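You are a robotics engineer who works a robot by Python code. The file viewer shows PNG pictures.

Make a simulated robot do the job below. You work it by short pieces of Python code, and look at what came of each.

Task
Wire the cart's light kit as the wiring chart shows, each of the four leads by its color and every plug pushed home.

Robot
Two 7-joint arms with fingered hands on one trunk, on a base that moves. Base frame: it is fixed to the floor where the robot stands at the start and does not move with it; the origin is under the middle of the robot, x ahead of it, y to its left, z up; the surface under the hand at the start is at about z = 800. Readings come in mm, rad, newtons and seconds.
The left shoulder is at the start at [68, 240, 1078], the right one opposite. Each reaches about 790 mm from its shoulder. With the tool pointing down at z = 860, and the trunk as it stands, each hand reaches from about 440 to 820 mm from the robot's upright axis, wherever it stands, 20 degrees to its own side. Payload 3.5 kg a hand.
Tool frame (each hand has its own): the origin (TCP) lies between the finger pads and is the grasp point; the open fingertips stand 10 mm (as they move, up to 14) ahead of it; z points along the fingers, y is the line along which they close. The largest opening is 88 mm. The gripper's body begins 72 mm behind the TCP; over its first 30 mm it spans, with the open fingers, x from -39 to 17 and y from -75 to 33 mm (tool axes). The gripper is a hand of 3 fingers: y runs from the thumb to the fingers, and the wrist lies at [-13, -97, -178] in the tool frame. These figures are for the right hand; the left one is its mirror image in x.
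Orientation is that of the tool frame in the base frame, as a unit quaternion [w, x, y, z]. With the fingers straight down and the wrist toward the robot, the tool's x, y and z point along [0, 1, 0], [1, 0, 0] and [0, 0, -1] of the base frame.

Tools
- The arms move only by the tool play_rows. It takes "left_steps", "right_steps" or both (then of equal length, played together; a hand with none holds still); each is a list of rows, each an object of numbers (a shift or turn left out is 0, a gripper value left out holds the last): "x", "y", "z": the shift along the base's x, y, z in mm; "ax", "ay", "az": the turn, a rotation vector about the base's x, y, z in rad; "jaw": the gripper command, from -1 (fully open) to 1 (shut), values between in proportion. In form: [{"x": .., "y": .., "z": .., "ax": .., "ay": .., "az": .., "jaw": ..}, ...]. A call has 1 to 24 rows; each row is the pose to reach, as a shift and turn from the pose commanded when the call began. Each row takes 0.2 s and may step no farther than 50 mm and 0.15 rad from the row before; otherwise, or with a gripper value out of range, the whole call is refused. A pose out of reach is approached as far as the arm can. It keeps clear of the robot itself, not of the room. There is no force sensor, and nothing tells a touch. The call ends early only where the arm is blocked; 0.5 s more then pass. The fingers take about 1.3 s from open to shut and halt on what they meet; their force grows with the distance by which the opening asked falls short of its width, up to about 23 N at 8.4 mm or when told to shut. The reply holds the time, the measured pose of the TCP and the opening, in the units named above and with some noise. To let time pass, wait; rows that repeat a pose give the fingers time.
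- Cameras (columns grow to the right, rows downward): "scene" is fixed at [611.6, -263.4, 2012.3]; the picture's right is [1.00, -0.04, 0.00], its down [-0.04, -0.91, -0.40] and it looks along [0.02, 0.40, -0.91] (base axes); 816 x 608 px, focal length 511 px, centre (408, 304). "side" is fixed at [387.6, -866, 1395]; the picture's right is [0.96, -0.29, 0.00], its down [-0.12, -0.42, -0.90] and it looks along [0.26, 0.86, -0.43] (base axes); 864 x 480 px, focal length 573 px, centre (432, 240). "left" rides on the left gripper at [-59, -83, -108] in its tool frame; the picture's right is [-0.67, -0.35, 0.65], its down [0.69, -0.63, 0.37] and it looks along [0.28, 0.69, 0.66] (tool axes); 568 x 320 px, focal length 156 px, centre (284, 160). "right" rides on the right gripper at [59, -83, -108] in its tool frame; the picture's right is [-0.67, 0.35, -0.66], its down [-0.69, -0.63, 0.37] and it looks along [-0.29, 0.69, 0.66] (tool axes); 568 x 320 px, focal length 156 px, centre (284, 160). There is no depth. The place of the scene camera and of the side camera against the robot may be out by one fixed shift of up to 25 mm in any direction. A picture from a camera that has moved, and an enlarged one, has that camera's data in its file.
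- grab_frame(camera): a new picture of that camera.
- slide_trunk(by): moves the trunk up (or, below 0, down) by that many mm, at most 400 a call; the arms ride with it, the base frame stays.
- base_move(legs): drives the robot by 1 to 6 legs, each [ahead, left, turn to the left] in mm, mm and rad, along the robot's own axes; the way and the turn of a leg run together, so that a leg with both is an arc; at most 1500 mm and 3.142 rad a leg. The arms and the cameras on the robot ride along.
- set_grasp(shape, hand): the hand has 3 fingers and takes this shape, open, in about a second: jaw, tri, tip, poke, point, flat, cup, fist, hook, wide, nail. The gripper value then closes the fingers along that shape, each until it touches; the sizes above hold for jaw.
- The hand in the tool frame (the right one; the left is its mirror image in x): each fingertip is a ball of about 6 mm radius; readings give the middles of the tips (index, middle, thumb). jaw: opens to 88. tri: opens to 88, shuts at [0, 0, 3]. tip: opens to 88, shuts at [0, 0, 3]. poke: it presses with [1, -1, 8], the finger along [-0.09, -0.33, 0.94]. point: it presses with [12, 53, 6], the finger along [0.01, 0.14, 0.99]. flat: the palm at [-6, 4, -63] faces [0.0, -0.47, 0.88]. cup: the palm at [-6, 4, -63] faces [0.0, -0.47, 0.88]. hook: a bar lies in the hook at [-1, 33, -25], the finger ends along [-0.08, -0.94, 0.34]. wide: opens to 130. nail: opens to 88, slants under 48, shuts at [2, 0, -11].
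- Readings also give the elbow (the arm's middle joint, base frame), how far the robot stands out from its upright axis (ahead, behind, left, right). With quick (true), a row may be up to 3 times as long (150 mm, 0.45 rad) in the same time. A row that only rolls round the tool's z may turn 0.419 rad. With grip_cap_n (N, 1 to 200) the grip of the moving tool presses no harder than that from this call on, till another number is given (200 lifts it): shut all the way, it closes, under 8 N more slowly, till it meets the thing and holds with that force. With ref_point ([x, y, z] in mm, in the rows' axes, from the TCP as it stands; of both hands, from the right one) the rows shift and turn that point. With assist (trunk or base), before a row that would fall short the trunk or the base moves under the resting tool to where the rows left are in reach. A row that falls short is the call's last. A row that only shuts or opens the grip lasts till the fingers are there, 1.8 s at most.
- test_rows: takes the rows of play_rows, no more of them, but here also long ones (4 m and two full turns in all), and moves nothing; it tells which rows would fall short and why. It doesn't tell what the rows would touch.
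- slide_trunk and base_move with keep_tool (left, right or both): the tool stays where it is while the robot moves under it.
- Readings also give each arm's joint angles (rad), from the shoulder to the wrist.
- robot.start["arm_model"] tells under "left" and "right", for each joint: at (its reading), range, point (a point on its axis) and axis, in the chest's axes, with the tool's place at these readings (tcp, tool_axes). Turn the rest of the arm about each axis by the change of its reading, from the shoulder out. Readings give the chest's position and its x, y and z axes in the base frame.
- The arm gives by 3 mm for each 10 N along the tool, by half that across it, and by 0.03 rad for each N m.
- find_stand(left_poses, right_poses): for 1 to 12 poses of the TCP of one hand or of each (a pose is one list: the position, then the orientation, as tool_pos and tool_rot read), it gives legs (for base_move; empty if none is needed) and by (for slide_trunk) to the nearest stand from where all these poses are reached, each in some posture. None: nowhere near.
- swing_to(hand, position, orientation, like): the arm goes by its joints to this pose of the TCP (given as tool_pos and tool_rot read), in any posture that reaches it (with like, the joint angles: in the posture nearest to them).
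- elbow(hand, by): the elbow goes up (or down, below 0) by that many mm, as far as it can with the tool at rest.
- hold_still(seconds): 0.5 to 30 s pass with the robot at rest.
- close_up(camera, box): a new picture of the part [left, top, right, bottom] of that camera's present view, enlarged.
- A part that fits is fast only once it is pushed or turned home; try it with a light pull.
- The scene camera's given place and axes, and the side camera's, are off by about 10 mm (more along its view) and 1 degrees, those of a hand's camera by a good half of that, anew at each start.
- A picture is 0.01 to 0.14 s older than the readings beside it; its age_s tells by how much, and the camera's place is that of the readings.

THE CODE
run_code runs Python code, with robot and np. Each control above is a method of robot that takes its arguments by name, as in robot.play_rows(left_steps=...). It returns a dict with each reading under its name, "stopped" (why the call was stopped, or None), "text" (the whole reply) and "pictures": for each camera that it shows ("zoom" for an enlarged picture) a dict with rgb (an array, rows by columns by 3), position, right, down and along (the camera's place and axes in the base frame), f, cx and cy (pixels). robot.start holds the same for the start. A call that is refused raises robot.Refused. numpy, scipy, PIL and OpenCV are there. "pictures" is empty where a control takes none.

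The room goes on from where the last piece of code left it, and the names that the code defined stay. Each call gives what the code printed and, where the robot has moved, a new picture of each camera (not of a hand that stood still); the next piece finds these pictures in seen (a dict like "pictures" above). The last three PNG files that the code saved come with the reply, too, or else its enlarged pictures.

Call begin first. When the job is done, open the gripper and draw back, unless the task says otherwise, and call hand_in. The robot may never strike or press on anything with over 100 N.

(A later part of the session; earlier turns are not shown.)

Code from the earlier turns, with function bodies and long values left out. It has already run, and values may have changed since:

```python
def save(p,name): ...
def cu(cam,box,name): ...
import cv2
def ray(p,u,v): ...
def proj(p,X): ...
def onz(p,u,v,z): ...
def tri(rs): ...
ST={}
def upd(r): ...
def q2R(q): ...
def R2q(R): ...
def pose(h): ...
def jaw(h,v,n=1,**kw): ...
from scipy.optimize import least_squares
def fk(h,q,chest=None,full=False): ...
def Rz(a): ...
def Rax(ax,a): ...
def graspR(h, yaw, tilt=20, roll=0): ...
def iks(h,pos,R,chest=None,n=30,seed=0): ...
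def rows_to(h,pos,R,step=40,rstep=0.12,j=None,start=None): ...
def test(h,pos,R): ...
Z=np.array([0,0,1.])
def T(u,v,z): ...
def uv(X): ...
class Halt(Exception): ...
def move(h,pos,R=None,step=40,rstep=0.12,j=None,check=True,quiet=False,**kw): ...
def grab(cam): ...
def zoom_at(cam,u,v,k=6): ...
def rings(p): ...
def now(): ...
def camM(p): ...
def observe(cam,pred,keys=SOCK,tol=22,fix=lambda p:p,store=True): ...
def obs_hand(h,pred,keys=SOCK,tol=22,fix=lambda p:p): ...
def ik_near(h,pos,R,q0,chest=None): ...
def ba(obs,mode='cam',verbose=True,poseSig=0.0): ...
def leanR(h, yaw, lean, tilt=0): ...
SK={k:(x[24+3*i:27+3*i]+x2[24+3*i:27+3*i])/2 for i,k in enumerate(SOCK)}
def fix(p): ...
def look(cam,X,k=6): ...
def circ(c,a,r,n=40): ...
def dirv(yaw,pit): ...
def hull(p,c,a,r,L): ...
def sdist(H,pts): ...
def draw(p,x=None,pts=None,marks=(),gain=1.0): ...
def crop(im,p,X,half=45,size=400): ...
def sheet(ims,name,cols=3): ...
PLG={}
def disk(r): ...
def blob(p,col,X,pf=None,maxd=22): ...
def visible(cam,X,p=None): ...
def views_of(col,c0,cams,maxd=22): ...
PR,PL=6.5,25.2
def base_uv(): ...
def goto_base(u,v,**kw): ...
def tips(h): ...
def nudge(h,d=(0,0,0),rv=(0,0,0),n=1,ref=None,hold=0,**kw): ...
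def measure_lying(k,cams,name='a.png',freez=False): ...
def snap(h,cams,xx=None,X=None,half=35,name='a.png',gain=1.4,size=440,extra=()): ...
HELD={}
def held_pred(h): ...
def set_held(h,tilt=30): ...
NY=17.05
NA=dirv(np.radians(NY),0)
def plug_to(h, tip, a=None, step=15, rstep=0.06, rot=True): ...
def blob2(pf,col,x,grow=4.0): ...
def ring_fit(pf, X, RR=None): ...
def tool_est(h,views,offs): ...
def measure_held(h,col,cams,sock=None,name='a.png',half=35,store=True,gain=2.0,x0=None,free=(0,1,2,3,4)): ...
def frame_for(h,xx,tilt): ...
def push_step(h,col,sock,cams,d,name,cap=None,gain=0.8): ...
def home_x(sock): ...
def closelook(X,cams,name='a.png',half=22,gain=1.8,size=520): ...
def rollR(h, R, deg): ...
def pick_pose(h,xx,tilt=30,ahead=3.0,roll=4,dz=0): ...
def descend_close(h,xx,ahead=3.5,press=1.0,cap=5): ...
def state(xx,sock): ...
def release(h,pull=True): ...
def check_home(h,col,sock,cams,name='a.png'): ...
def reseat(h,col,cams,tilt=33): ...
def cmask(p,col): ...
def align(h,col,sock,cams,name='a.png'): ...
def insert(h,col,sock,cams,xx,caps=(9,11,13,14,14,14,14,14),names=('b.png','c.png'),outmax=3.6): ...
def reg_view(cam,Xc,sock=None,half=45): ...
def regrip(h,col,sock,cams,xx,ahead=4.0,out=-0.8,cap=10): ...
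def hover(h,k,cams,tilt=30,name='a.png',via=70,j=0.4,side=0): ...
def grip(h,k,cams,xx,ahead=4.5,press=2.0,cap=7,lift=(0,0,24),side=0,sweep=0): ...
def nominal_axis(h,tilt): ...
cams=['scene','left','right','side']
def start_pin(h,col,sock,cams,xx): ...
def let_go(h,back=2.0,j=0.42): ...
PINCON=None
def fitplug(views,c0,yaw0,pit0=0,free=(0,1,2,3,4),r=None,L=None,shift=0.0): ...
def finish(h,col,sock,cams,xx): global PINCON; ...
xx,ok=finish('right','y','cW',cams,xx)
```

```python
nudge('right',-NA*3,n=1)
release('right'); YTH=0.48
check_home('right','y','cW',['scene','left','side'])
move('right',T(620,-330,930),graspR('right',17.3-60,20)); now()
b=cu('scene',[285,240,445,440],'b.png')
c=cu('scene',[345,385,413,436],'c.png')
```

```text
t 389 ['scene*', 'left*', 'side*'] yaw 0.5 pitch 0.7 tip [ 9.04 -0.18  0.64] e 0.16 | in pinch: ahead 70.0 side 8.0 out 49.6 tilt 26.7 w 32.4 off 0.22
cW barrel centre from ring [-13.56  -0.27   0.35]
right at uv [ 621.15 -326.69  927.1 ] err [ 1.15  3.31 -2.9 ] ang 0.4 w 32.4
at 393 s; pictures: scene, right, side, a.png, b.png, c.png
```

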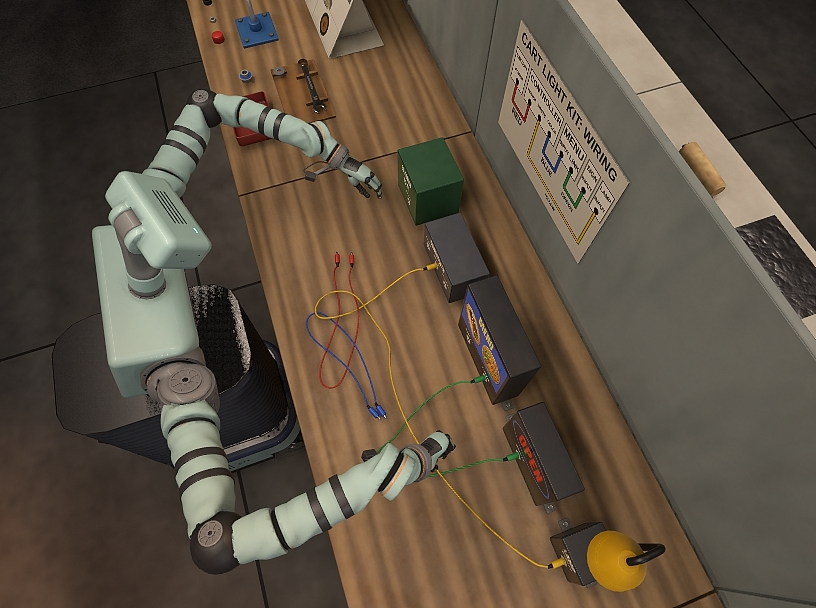

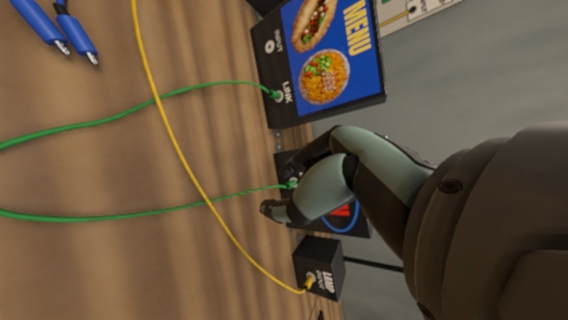

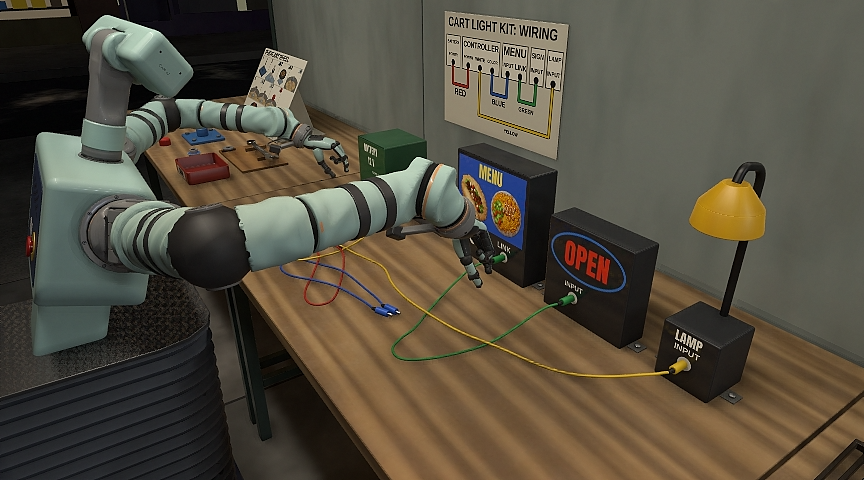

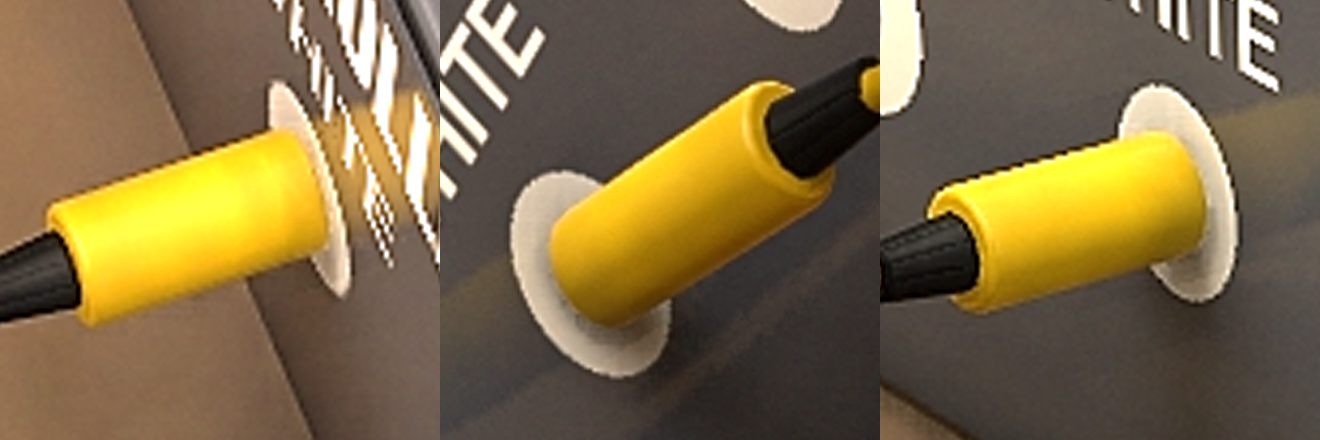

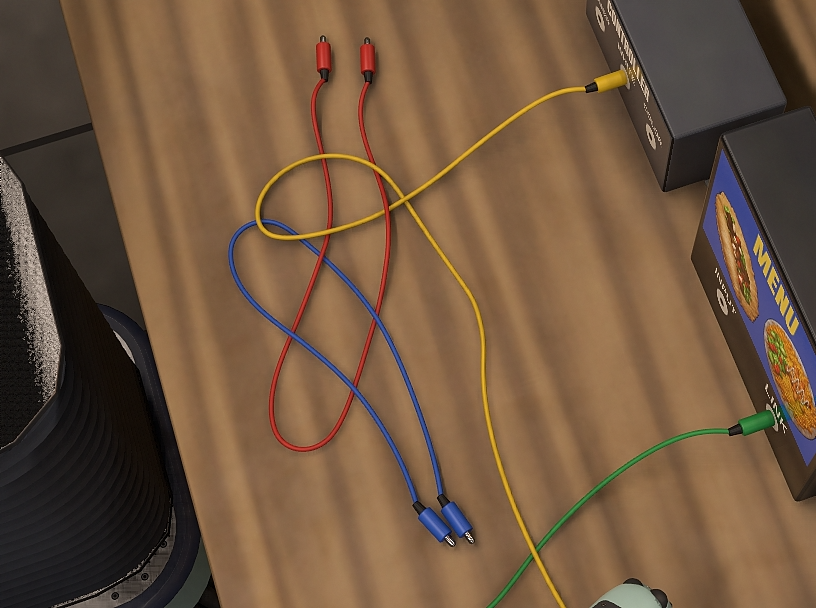

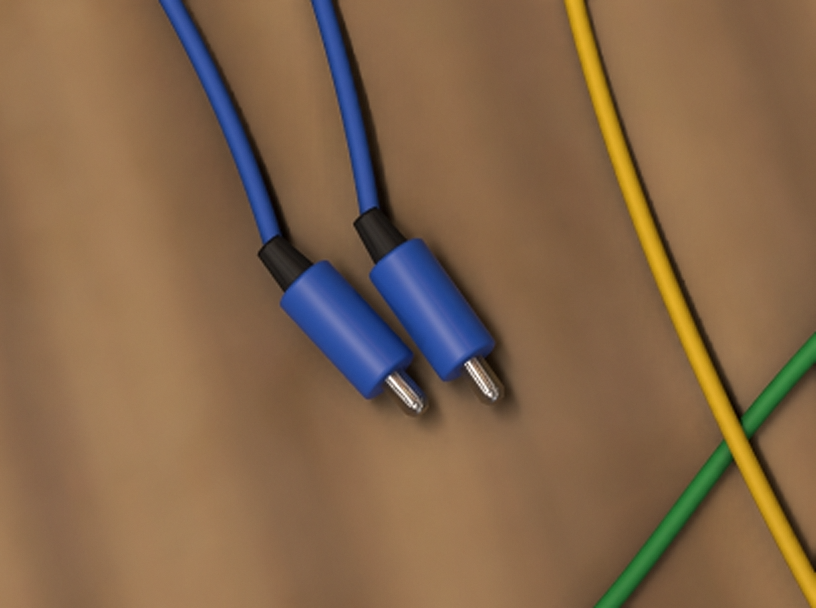

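```python
c=dict(c); c['cam']='scene'; cf=fix(c)
c1=onz(cf,346,329,806.7); c2=onz(cf,433,309,806.7)
a1=onz(cf,420,408,806.7)-onz(cf,270,245,806.7); a1/=np.linalg.norm(a1); n1=np.cross(Z,a1)
a2=onz(cf,495,398,806.7)-onz(cf,367,215,806.7); a2/=np.linalg.norm(a2)
P0=onz(cf,303,160,806.7); P1=onz(cf,322,228,806.7)
print(uv(c1),uv(c2),np.degrees(np.arctan2(a1[1],a1[0]))-17.3,np.degrees(np.arctan2(a2[1],a2[0]))-17.3,uv(P0),uv(P1),(c2-c1)@n1)
goto_base(30,200)
jaw('right',0.1,2); now()
Rw=rollR('right',graspR('right',np.degrees(np.arctan2(a1[1],a1[0]))-8,15),-8)
fi=np.array(ST['right_fingertips'][0]); print(fi,Rw@fi,Rw@np.array(ST['right_fingertips'][2]))
move('right',P0+Z*70-Rw@fi,Rw)
move('right',P0+Z*12-Rw@fi,Rw,step=20); now(); print(ST['right_joint angles'])
snap('right',['scene','side','right'],X=P0,extra=[(tips('right')[0],5.5),(P0,1)])
```

```text
[ 522.65 -164.21  806.7 ] [ 539.92 -166.28  806.7 ] -66.4555154935927 -74.15130805361123 [ 525.16 -129.48  806.7 ] [ 524.46 -143.66  806.7 ] 14.997550721005712
base (array([ 31.97, 203.19]), 0.301) None
[-0.1 25.2  2.5] [21.09 12.73 -5.87] [-21.44 -14.17   1.8 ]
right at uv [ 502.56 -133.07  884.4 ] err [1.32 2.29 1.83] ang 0.3 w 39.1
right at uv [ 498.87 -136.53  821.3 ] err [-2.37 -1.16 -3.27] ang 0.3 w 39.1
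[1.464, 1.861, -1.232, 2.386, 1.475, -1.227, 1.073]
at 398 s; pictures: scene, right, left, side, a.png
```

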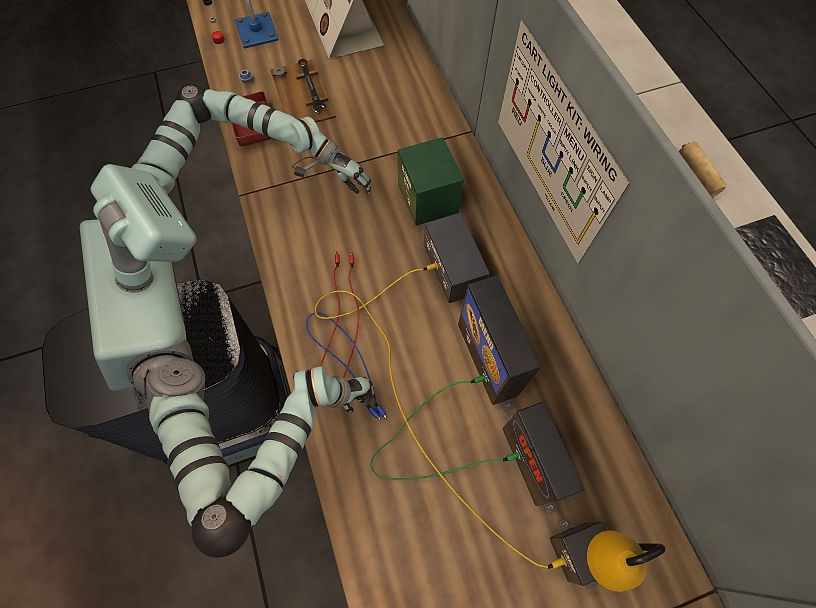

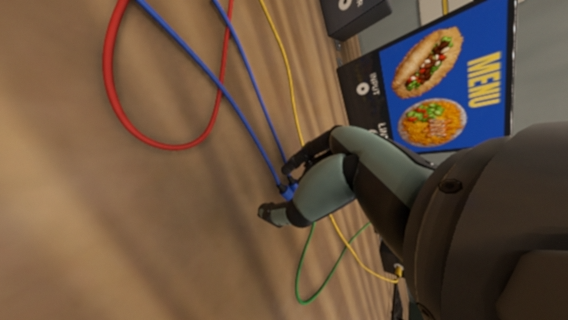

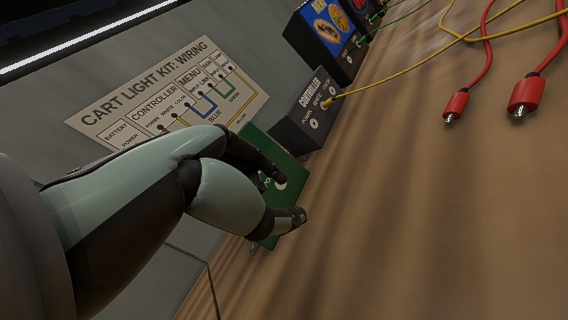

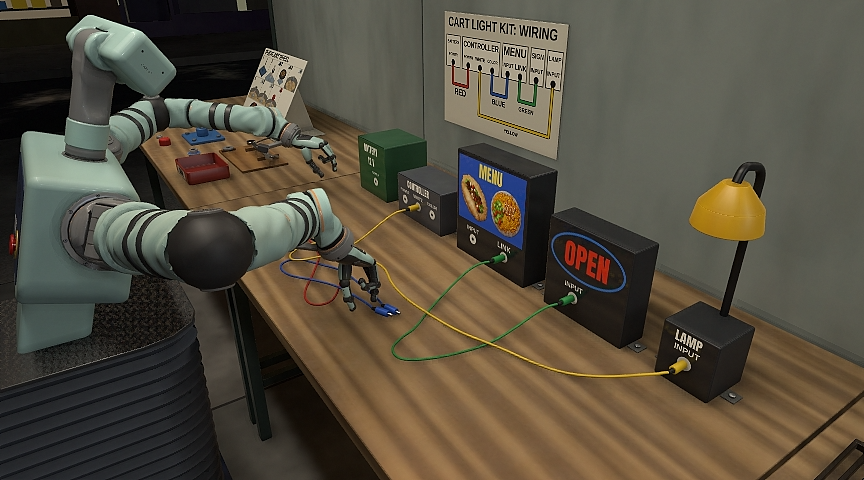

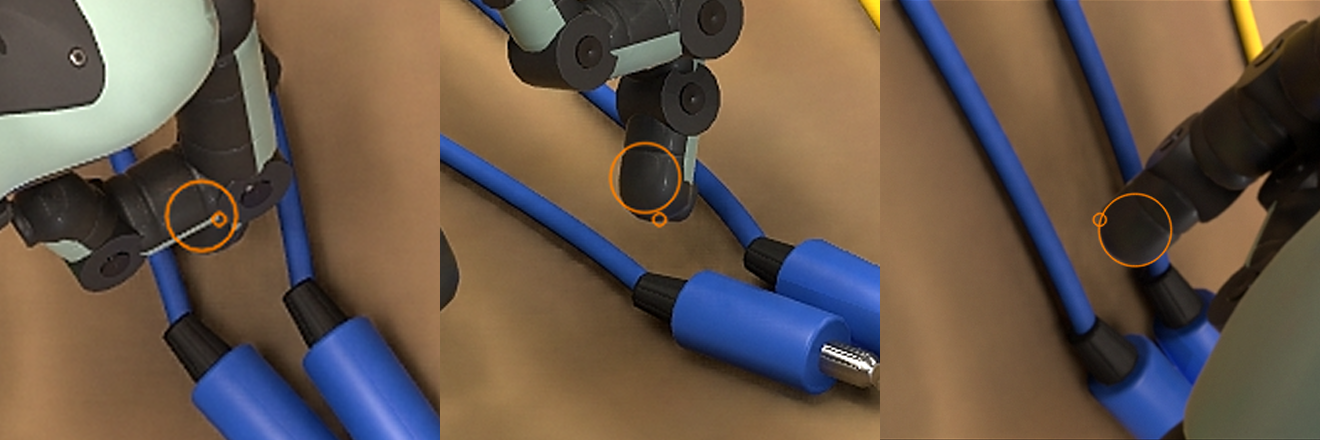

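```python
t0=tips('right')[0]; H=np.array([0,0,1.3])
way=[P0+H-n1*0.5,P1+H,P1+H-n1*9,P1+H-n1*15+a1*7,P1+H-n1*20+a1*14,P1+H-n1*30+a1*15,P1+H-n1*42+a1*15,P1+H-n1*38+a1*15,P1-n1*36+a1*15+Z*30]
rows=[]
prev=t0
for w in way:
    for s in (0.5,1): rows.append(dict(zip('xyz',map(float,prev+(w-prev)*s-t0))))
    prev=w
upd(robot.play_rows(right_steps=rows)); print(ST['stopped'])
move('right',T(600,-300,920),graspR('right',17.3-70,25)); now()
c=cu('scene',[335,385,413,443],'c.png')
```

```text
None
right at uv [ 602.02 -298.32  914.3 ] err [ 2.02  1.68 -5.7 ] ang 0.7 w 39.1
at 404 s; pictures: scene, right, side, c.png
```

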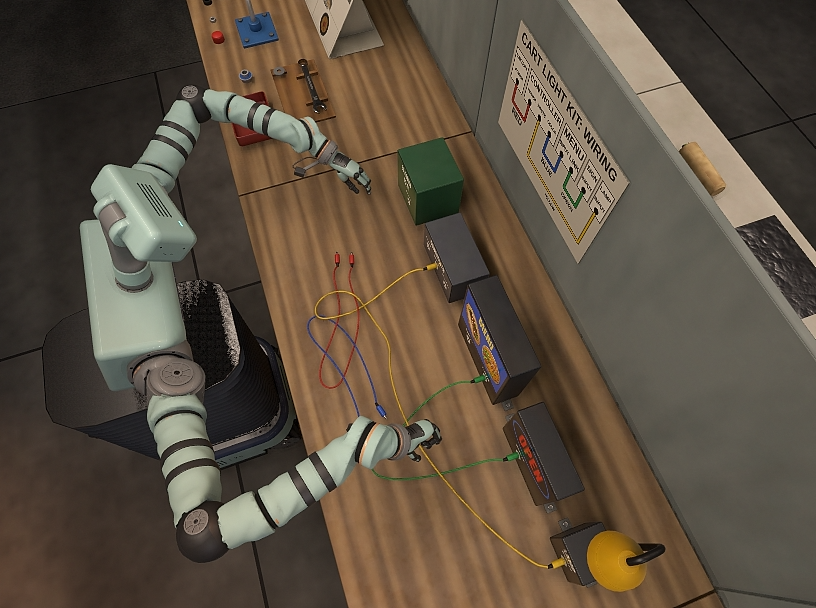

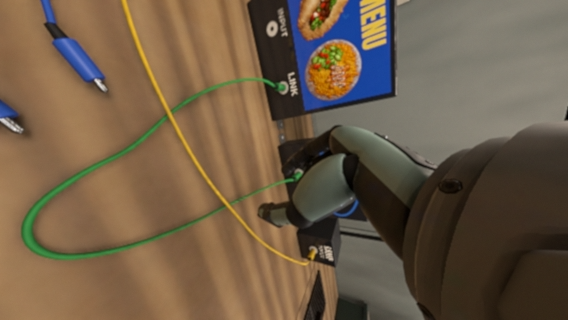

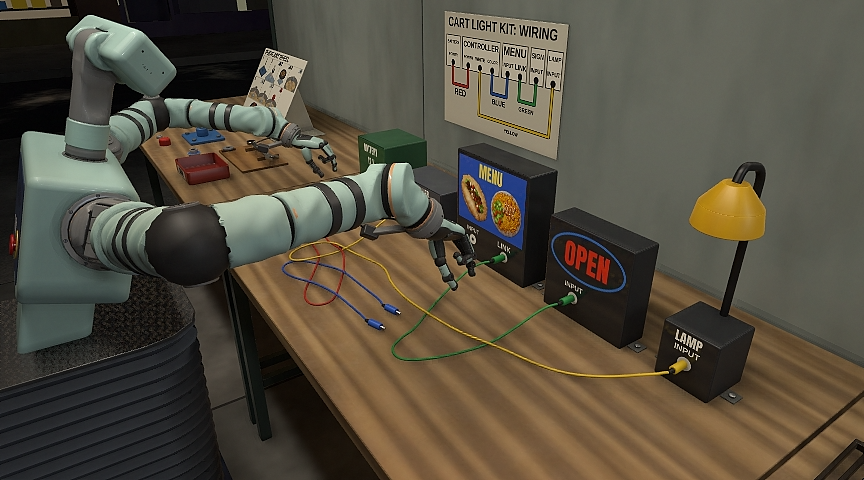

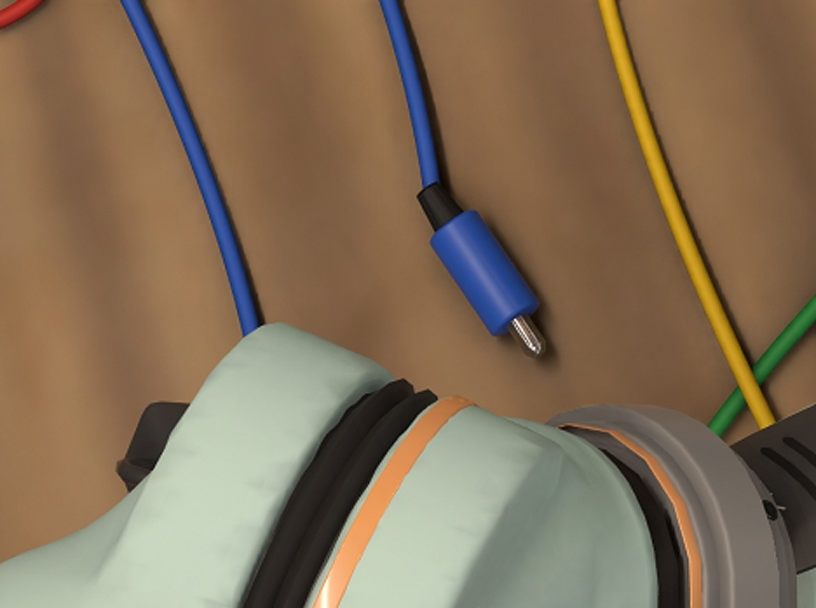

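```python
move('left',T(700,300,888),leanR('left',-45,25))
PLG['b2']=np.r_[c2,np.radians(17.3-74),0,PR,PL]
PLG['b2']=measure_lying('b2',['scene','side','right'])
cams=['scene','side','right']
xx=hover('right','b2',cams,30,j=0.42)
xx=grip('right','b2',cams,xx,lift=(0,0,30))
```

```text
left at uv [698.07 300.93 887.2 ] err [-1.93  0.93 -0.8 ] ang 0.2 w 27.5
   scene [ 540.21 -166.39  806.7 ] -75.4 0.19
   side [ 540.08 -168.33  806.7 ] -78.0 0.19
   right [ 540.87 -166.51  806.7 ] -76.0 0.22
b2 [ 540.41 -166.61  806.7 ] -75.5 0.27
[1.272, 1.78, -1.126, 2.396, 1.025, -1.351, 1.293]
t 410 ['scene', 'side', 'right'] yaw -74.5 pitch 0.0 tip [ 546.24 -189.01  806.7 ] e 0.16 | in pinch: ahead 2.3 side -3.7 out 12.9 tilt 30.2 w 26.9 off 0.76
t 411 ['scene', 'side', 'right'] yaw -74.3 pitch 0.0 tip [ 546.26 -189.1   806.7 ] e 0.15 | in pinch: ahead 4.5 side -1.0 out 5.6 tilt 30.2 w 26.9 off 0.78
down [ 539.38 -161.82  811.  ] [np.float64(809.3), np.float64(807.8)] [ 0.   0.   0.  -0.8 -0.1  0.1]
shut [ 538.52 -161.55  808.8 ] [np.float64(806.2), np.float64(807.4)] [[0.4, 9.4, 3.5], [-7.8, -2.1, -46.7], [-1.5, -11.8, 1.6]]
t 415 ['scene', 'side', 'right'] yaw -69.8 pitch -1.5 tip [ 548.2  -187.97  805.71] e 0.15 | in pinch: ahead 3.1 side 2.1 out -0.4 tilt 31.9 w 9.4 off 0.46
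up [[1.7, 11.2, 3.4], [-6.8, -2.9, -46.0], [-1.0, -12.3, 3.8]]
t 417 ['scene', 'side', 'right'] yaw -71.7 pitch -5.6 tip [ 545.06 -188.6   832.72] e 0.22 | in pinch: ahead 2.1 side 1.7 out 0.3 tilt 35.9 w 9.0 off 0.43
at 417 s; pictures: scene, right, left, side, c.png, a.png, b.png
```

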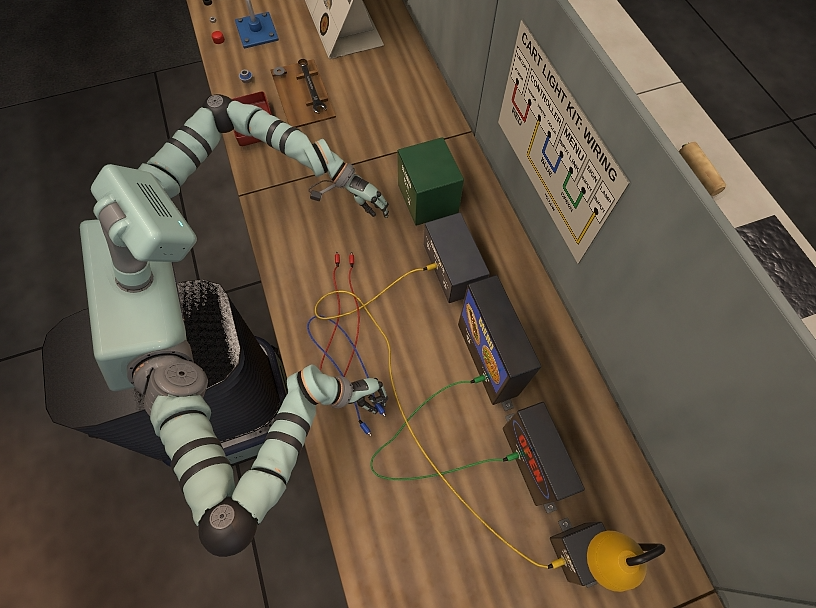

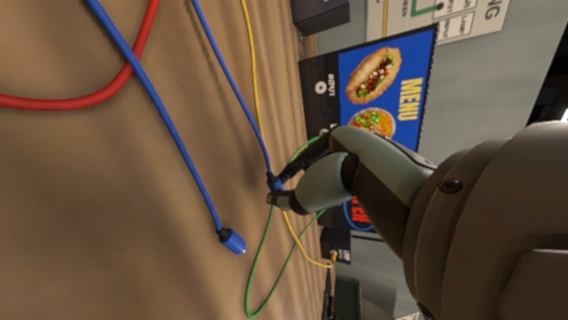

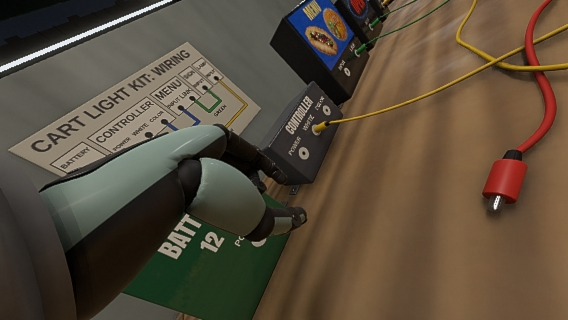

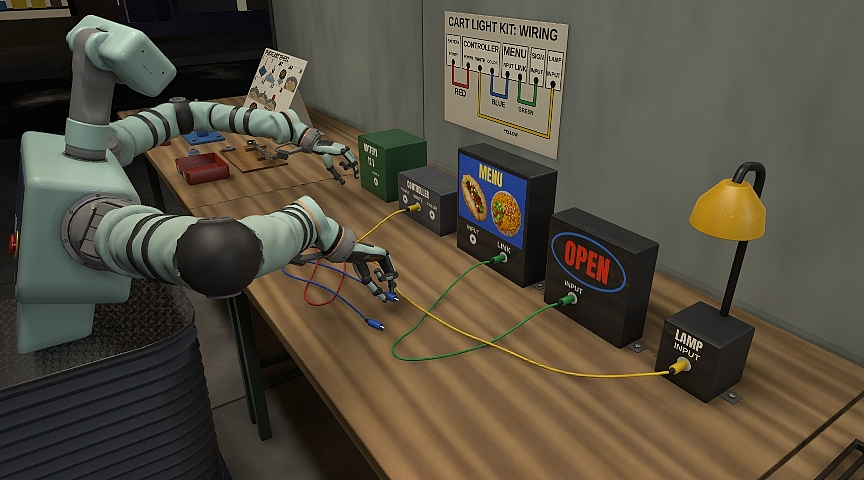

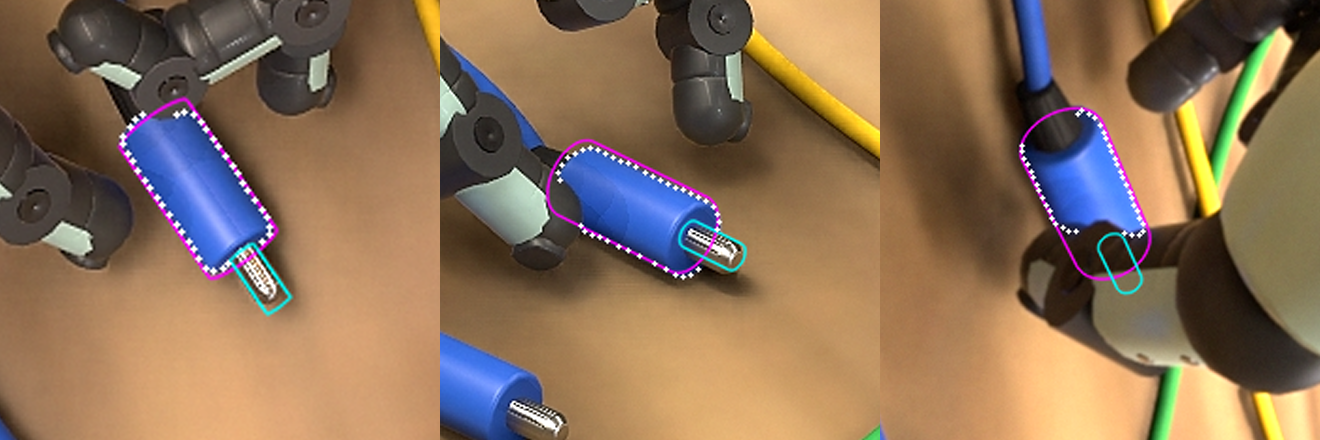

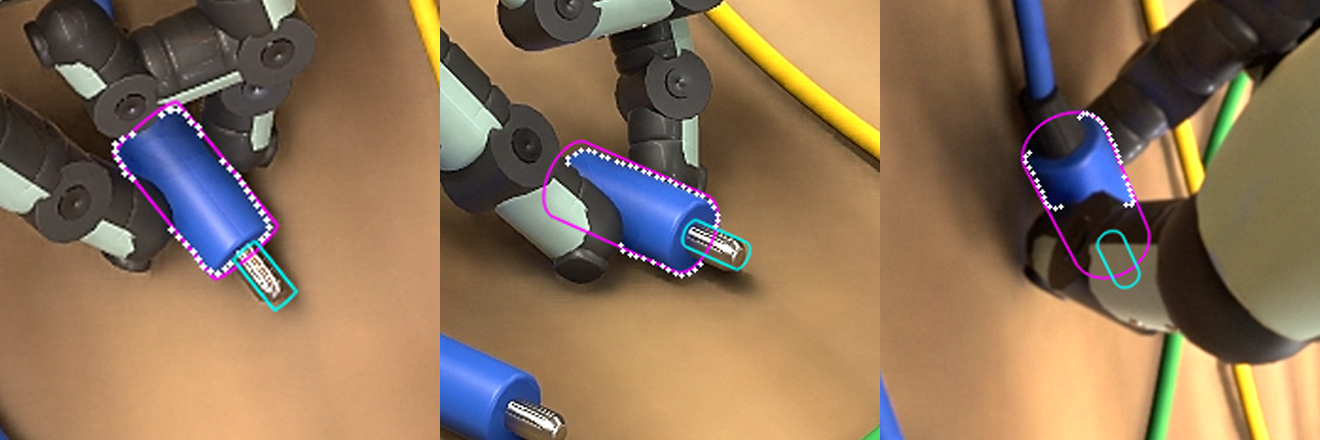

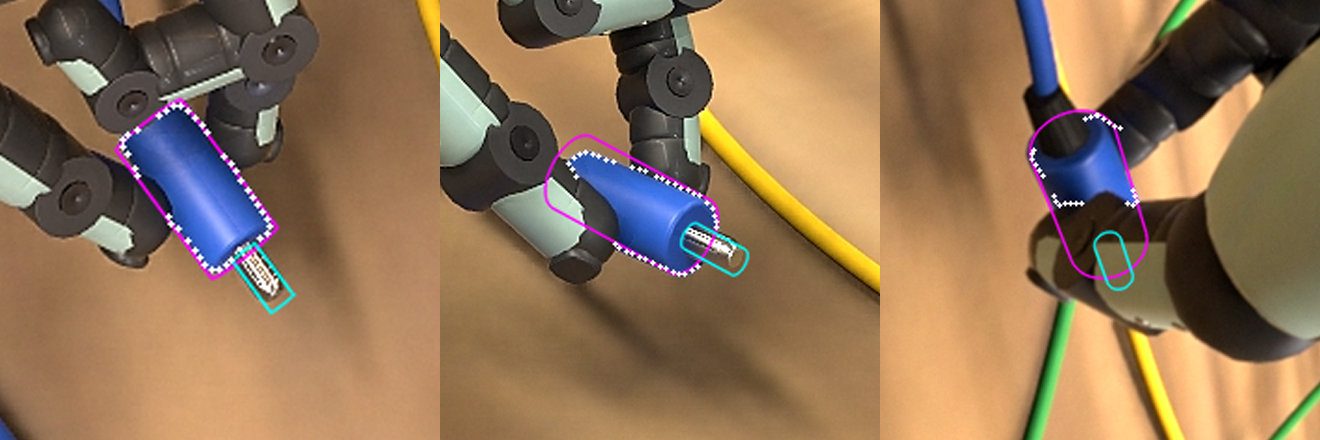

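```python
nominal_axis('right',30)
move('right',T(650,-70,870),graspR('right',17.3-35,30),step=35,rstep=0.12)
move('right',T(722,62,855),graspR('right',NY,30),step=35,rstep=0.12)
plug_to('right',SK['cC']-NA*15,rot=False); now(); print(ST['right_joint angles'])
cams=['scene','left','right','side']
xx=measure_held('right','b',cams,'cC','a.png')
```

```text
right at uv [650.33 -69.22 870.6 ] err [0.33 0.78 0.6 ] ang 0.1 w 7.6
right at uv [722.77  64.8  854.5 ] err [ 0.77  2.8  -0.5 ] ang 0.2 w 8.6
shift [27.07  7.75 -6.71] turn [0. 0. 0.]
[1.583, 0.939, -1.033, 1.297, 2.009, -1.037, -0.871]
t 422 ['scene*', 'left*', 'right', 'side*'] yaw 7.1 pitch -0.7 tip [-15.87   0.7   -2.12] e 0.24 | in pinch: ahead 2.6 side 1.8 out 1.4 tilt 30.6 w 8.2 off 0.52
at 422 s; pictures: scene, right, side, a.png
```

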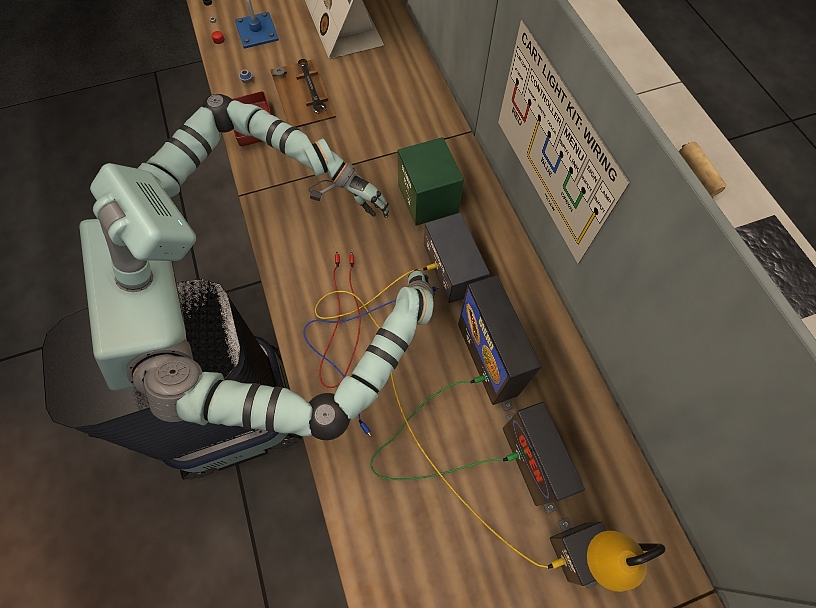

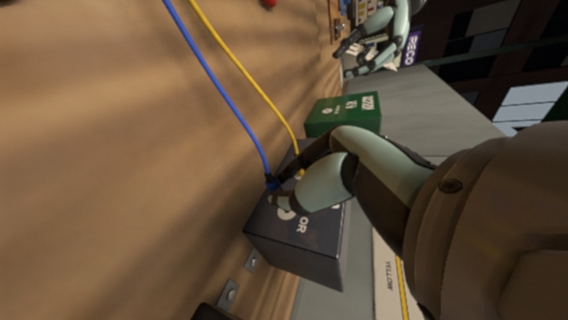

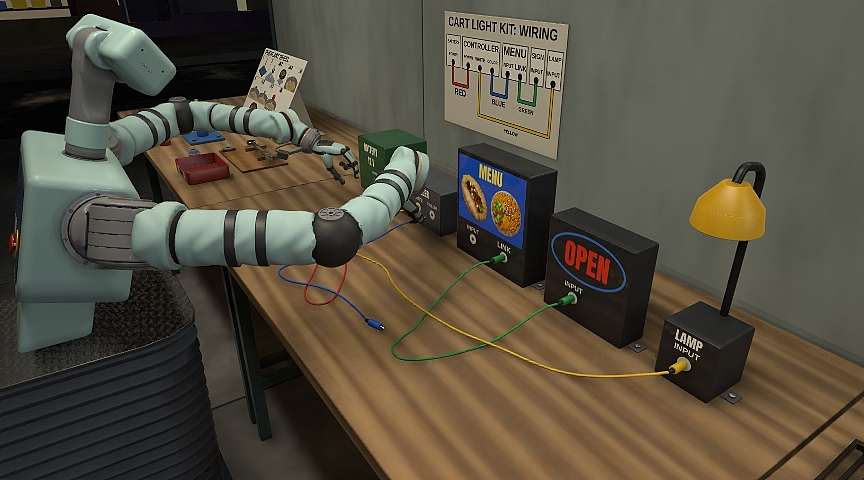

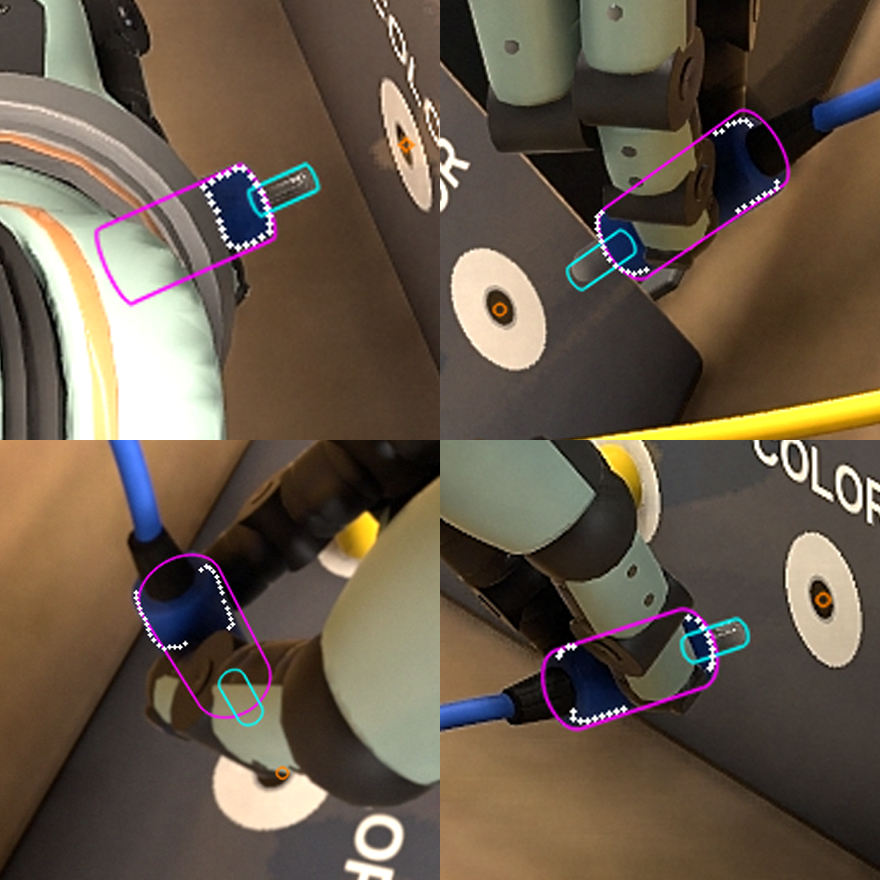

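```python
def cmask(p,col):
    im=cv2.GaussianBlur(np.asarray(p['rgb']).astype(np.float32),(0,0),1.1); r,g,b=im[...,0],im[...,1],im[...,2]
    if col=='g': m=(g-r>0.14*g+1.5)&(g-b>0.22*g+1.5)
    if col=='b': m=(b-r>0.22*b+1)&(b-g>0.14*b+0.5)
    if col=='r': m=(g<0.44*r)&(b<0.5*r)&(r>20)&(np.abs(g-b)<0.16*r)
    if col=='y':
        s=(g-b)/(r+1); m=((s>YTH)|((s>0.43)&(r>165)))&(r>18)&(r>g)
    return m.astype(np.uint8)
def fitplug(views,c0,yaw0,pit0=0,free=(0,1,2,3,4),r=None,L=None,shift=0.0):
    x0=np.r_[c0,yaw0,pit0,r or PR,L or PL]; free=list(free); nv=len(views); nf=len(free)
    sig=[shift*(3 if (p['cam'] in('left','right') and p.get('reg') is None) else 1) for p,_ in views]
    def res(y,sc):
        x=x0.copy(); x[free]=y[:nf]; out=[]; a=dirv(x[3],x[4])
        for i,(p,pts) in enumerate(views):
            s=p['f']/((x[:3]-p['position'])@p['along'])
            off=y[nf+2*i:nf+2*i+2] if shift else np.zeros(2)
            d=(sdist(hull(p,x[:3],a,x[5],x[6]),pts+off*s)+0.5)/s
            c=np.where(d>0,3*sc,sc)
            out.append(np.sign(d)*c*np.sqrt(np.log1p((d/c)**2)))
            if shift: out.append(off/sig[i]*0.6)
        out.append((x[:3]-x0[:3])*0.02); out.append((x[3:5]-x0[3:5])*1.0)
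        if PINCON is not None: out.append(np.cross(PINCON+NA*1.0-x[:3],a)*2.0)
        return np.concatenate(out)
    y=np.r_[x0[free],np.zeros(2*nv if shift else 0)]; xs=np.r_[np.array([1,1,1,.05,.05,1,1])[free],np.ones(len(y)-nf)]
    for sc in (1.5,0.5,0.22):
        s=least_squares(res,y,x_scale=xs,args=(sc,),max_nfev=40); y=s.x
    x=x0.copy(); x[free]=y[:nf]
    fitplug.off=y[nf:].reshape(-1,2)
    return x,float(np.median(np.abs(s.fun)))
xx=measure_held('right','b',cams,'cC',None)
xx,ok=align('right','b','cC',cams)
if ok: xx,ok=start_pin('right','b','cC',cams,xx)
print(ok,ST['right_fingertips'])
if ok:
    let_go('right'); PINCON=SK['cC']; xx=measure_held('right','b',cams,'cC','c.png',store=False,x0=xx); PINCON=None
```

```text
t 422 ['scene*', 'left*', 'right', 'side*'] yaw 3.2 pitch -0.2 tip [-15.69  -0.41  -1.73] e 0.19 | in pinch: ahead 2.9 side 1.6 out 1.7 tilt 30.3 w 8.2 off 1.01
shift [12.69  0.42  1.73] turn [-0.   -0.19 -3.19]
t 423 ['scene*', 'left*', 'right*', 'side*'] yaw 0.9 pitch -0.4 tip [-2.56  0.79 -0.41] e 0.16 | in pinch: ahead 2.5 side 2.3 out 1.9 tilt 30.3 w 8.2 off 0.27
t 425 ['scene', 'left*', 'right', 'side*'] yaw 6.0 pitch 1.8 tip [2.25 0.36 0.5 ] e 0.18 | in pinch: ahead 0.6 side 1.8 out 1.8 tilt 27.8 w 9.9 off 0.7
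t 426 ['scene', 'left*', 'right', 'side*'] yaw -0.3 pitch -0.6 tip [ 2.84 -0.8   0.5 ] e 0.16 | in pinch: ahead 0.1 side 1.3 out 2.1 tilt 30.5 w 10.1 off 1.0
t 427 ['scene', 'left*', 'right', 'side*'] yaw -3.8 pitch 0.7 tip [ 4.11 -0.54  0.17] e 0.17 | in pinch: ahead -0.1 side 2.2 out 3.3 tilt 29.3 w 9.6 off 0.22
True [[1.5, 9.7, 3.2], [-8.6, -1.9, -48.7], [0.0, -8.9, 1.7]]
t 430 ['scene', 'left', 'right', 'side*'] yaw -2.2 pitch 2.2 tip [ 4.87 -0.06  0.04] e 0.20 | in pinch: ahead -0.7 side 2.5 out 3.3 tilt 27.8 w 27.1 off 0.86
at 430 s; pictures: scene, right, side, a.png, b.png, c.png
```

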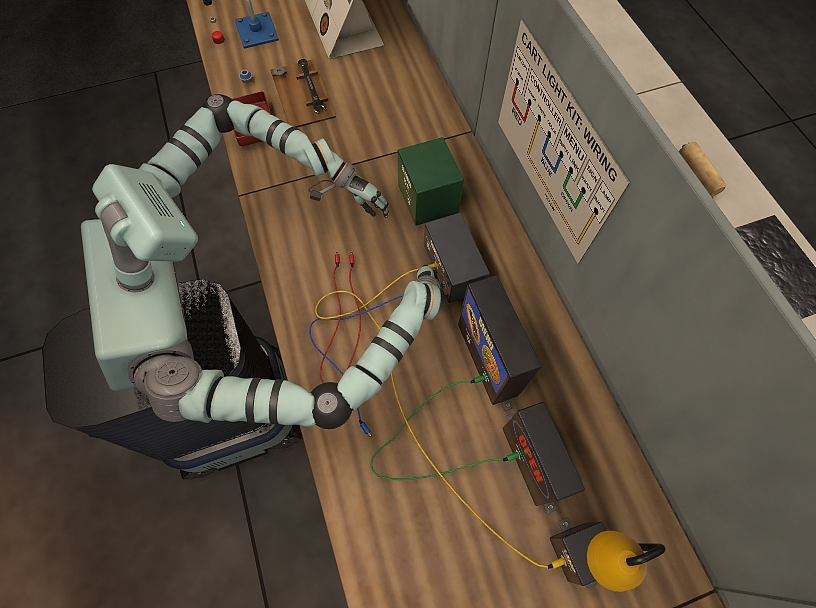

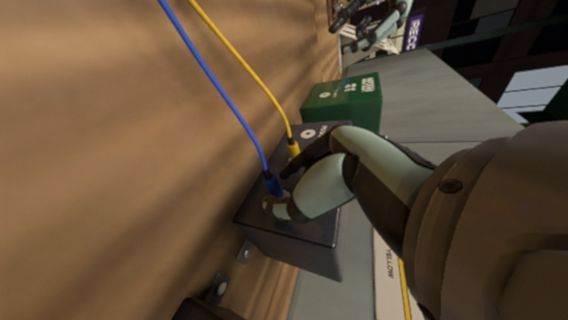

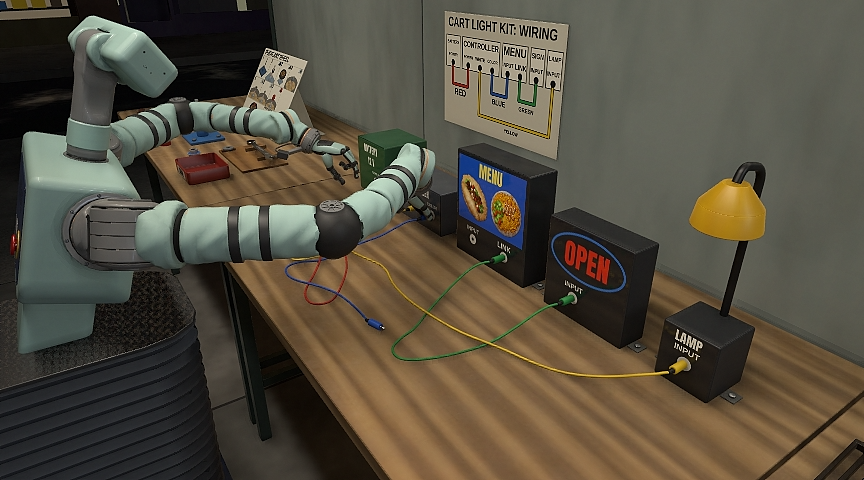

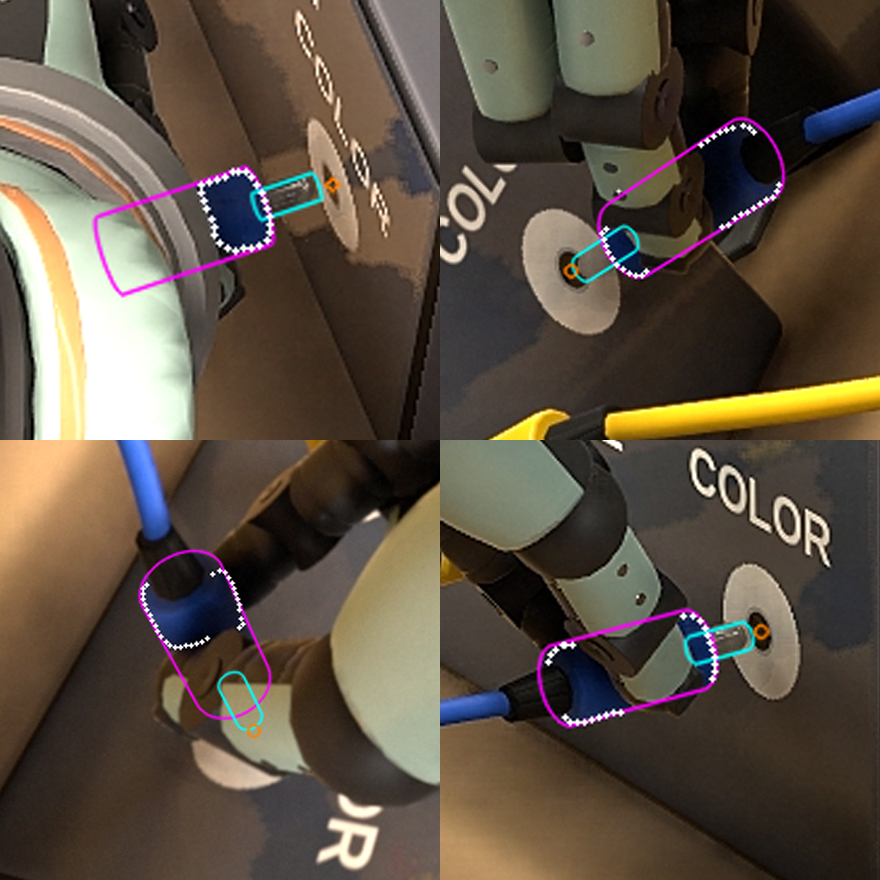

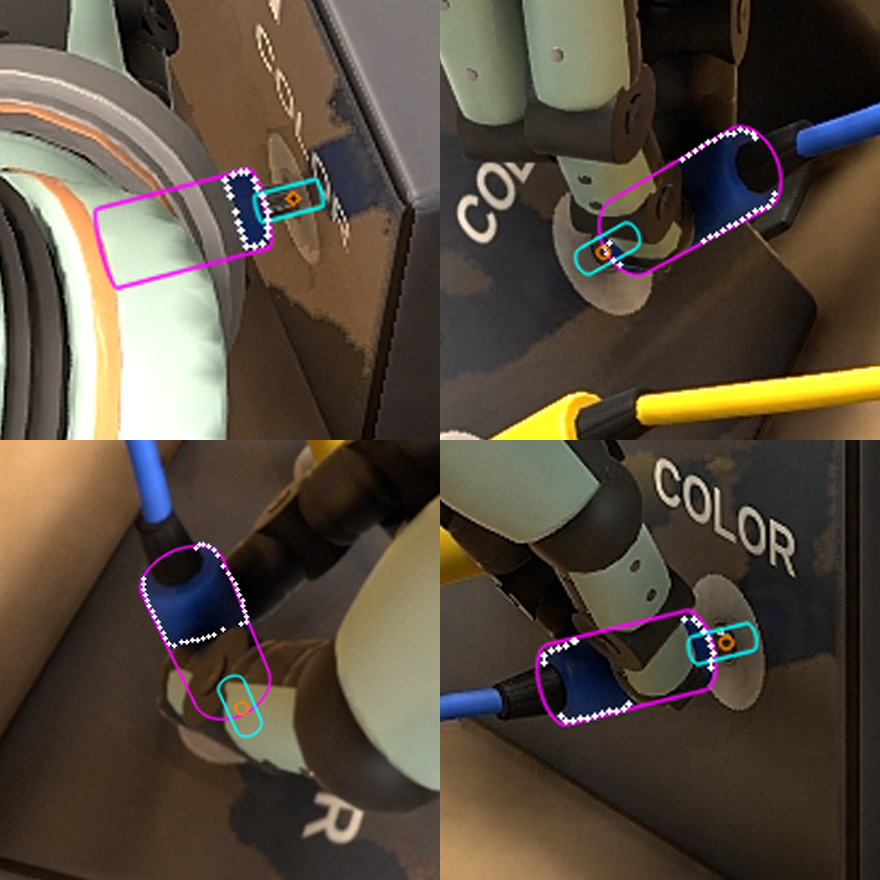

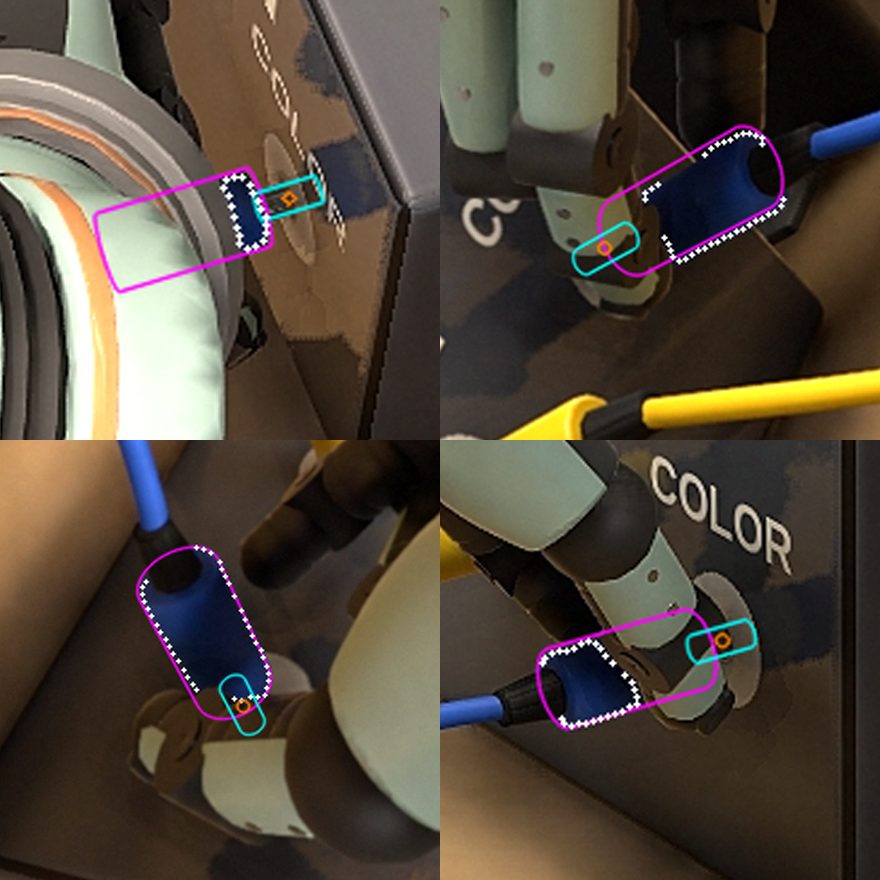

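```python
xx,ok=finish('right','b','cC',cams,xx)
if ok:
    nudge('right',-NA*3,n=1); release('right')
    check_home('right','b','cC',['scene','left','side'])
```

```text
t 430 ['scene', 'left', 'right', 'side*'] yaw -2.0 pitch 2.1 tip [ 4.86 -0.03  0.04] e 0.21 | in pinch: ahead -0.8 side 2.5 out 3.2 tilt 27.9 w 27.1 off 0.94
  regrip shift [-5.5   2.76 -4.38]
t 431 ['scene*', 'left*', 'right', 'side*'] yaw -2.5 pitch 1.8 tip [ 4.52 -0.11  0.06] e 0.22 | in pinch: ahead 6.6 side -0.8 out -0.5 tilt 28.2 w 27.1 off 1.12
  regrip shift [ 1.57 -0.92 -0.35]
t 435 ['scene', 'left*', 'right*', 'side*'] yaw 1.9 pitch 2.6 tip [3.94 0.01 0.05] e 0.21 | in pinch: ahead 3.2 side -0.2 out -1.9 tilt 27.3 w 10.3 off 0.28
[[1.4, 7.1, 3.6], [-7.3, -3.0, -47.9], [0.7, -13.5, 2.4]]
t 436 ['scene', 'left*', 'right', 'side*'] yaw -1.0 pitch -1.2 tip [ 3.9  -0.24 -0.01] e 0.21 | in pinch: ahead 3.0 side -0.4 out -1.4 tilt 31.1 w 11.4 off 0.86
t 437 ['scene', 'left*', 'right', 'side*'] yaw -0.2 pitch 1.4 tip [ 4.11 -0.14  0.03] e 0.22 | in pinch: ahead 0.4 side -0.7 out -1.1 tilt 28.5 w 10.9 off 0.35
t 438 ['scene', 'left', 'right', 'side*'] yaw -5.5 pitch -2.5 tip [ 5.16 -0.44 -0.19] e 0.20 | in pinch: ahead -0.0 side -1.1 out -0.9 tilt 32.5 w 10.2 off 0.38
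t 440 ['scene', 'left', 'right', 'side'] yaw -3.4 pitch -2.4 tip [12.45 -0.98 -0.62] e 0.26 | in pinch: ahead 1.8 side -0.3 out -0.2 tilt 32.4 w 10.5 off 2.04
t 441 ['scene', 'left', 'right', 'side'] yaw -1.6 pitch -2.3 tip [12.1  -0.55 -0.69] e 0.24 | in pinch: ahead 1.0 side -0.3 out -0.9 tilt 32.1 w 10.5 off 2.51
True [[1.2, 6.5, 3.1], [-6.3, -2.1, -49.0], [2.4, -13.2, 1.3]]
t 447 ['scene*', 'left*', 'side*'] yaw 0.8 pitch -0.9 tip [9.44 0.09 0.13] e 0.14 | in pinch: ahead 75.8 side 4.7 out 45.8 tilt 30.9 w 31.6 off 0.3
cC barrel centre from ring [-13.16  -0.11   0.5 ]
at 447 s; pictures: scene, right, side, b.png, c.png, a.png
```

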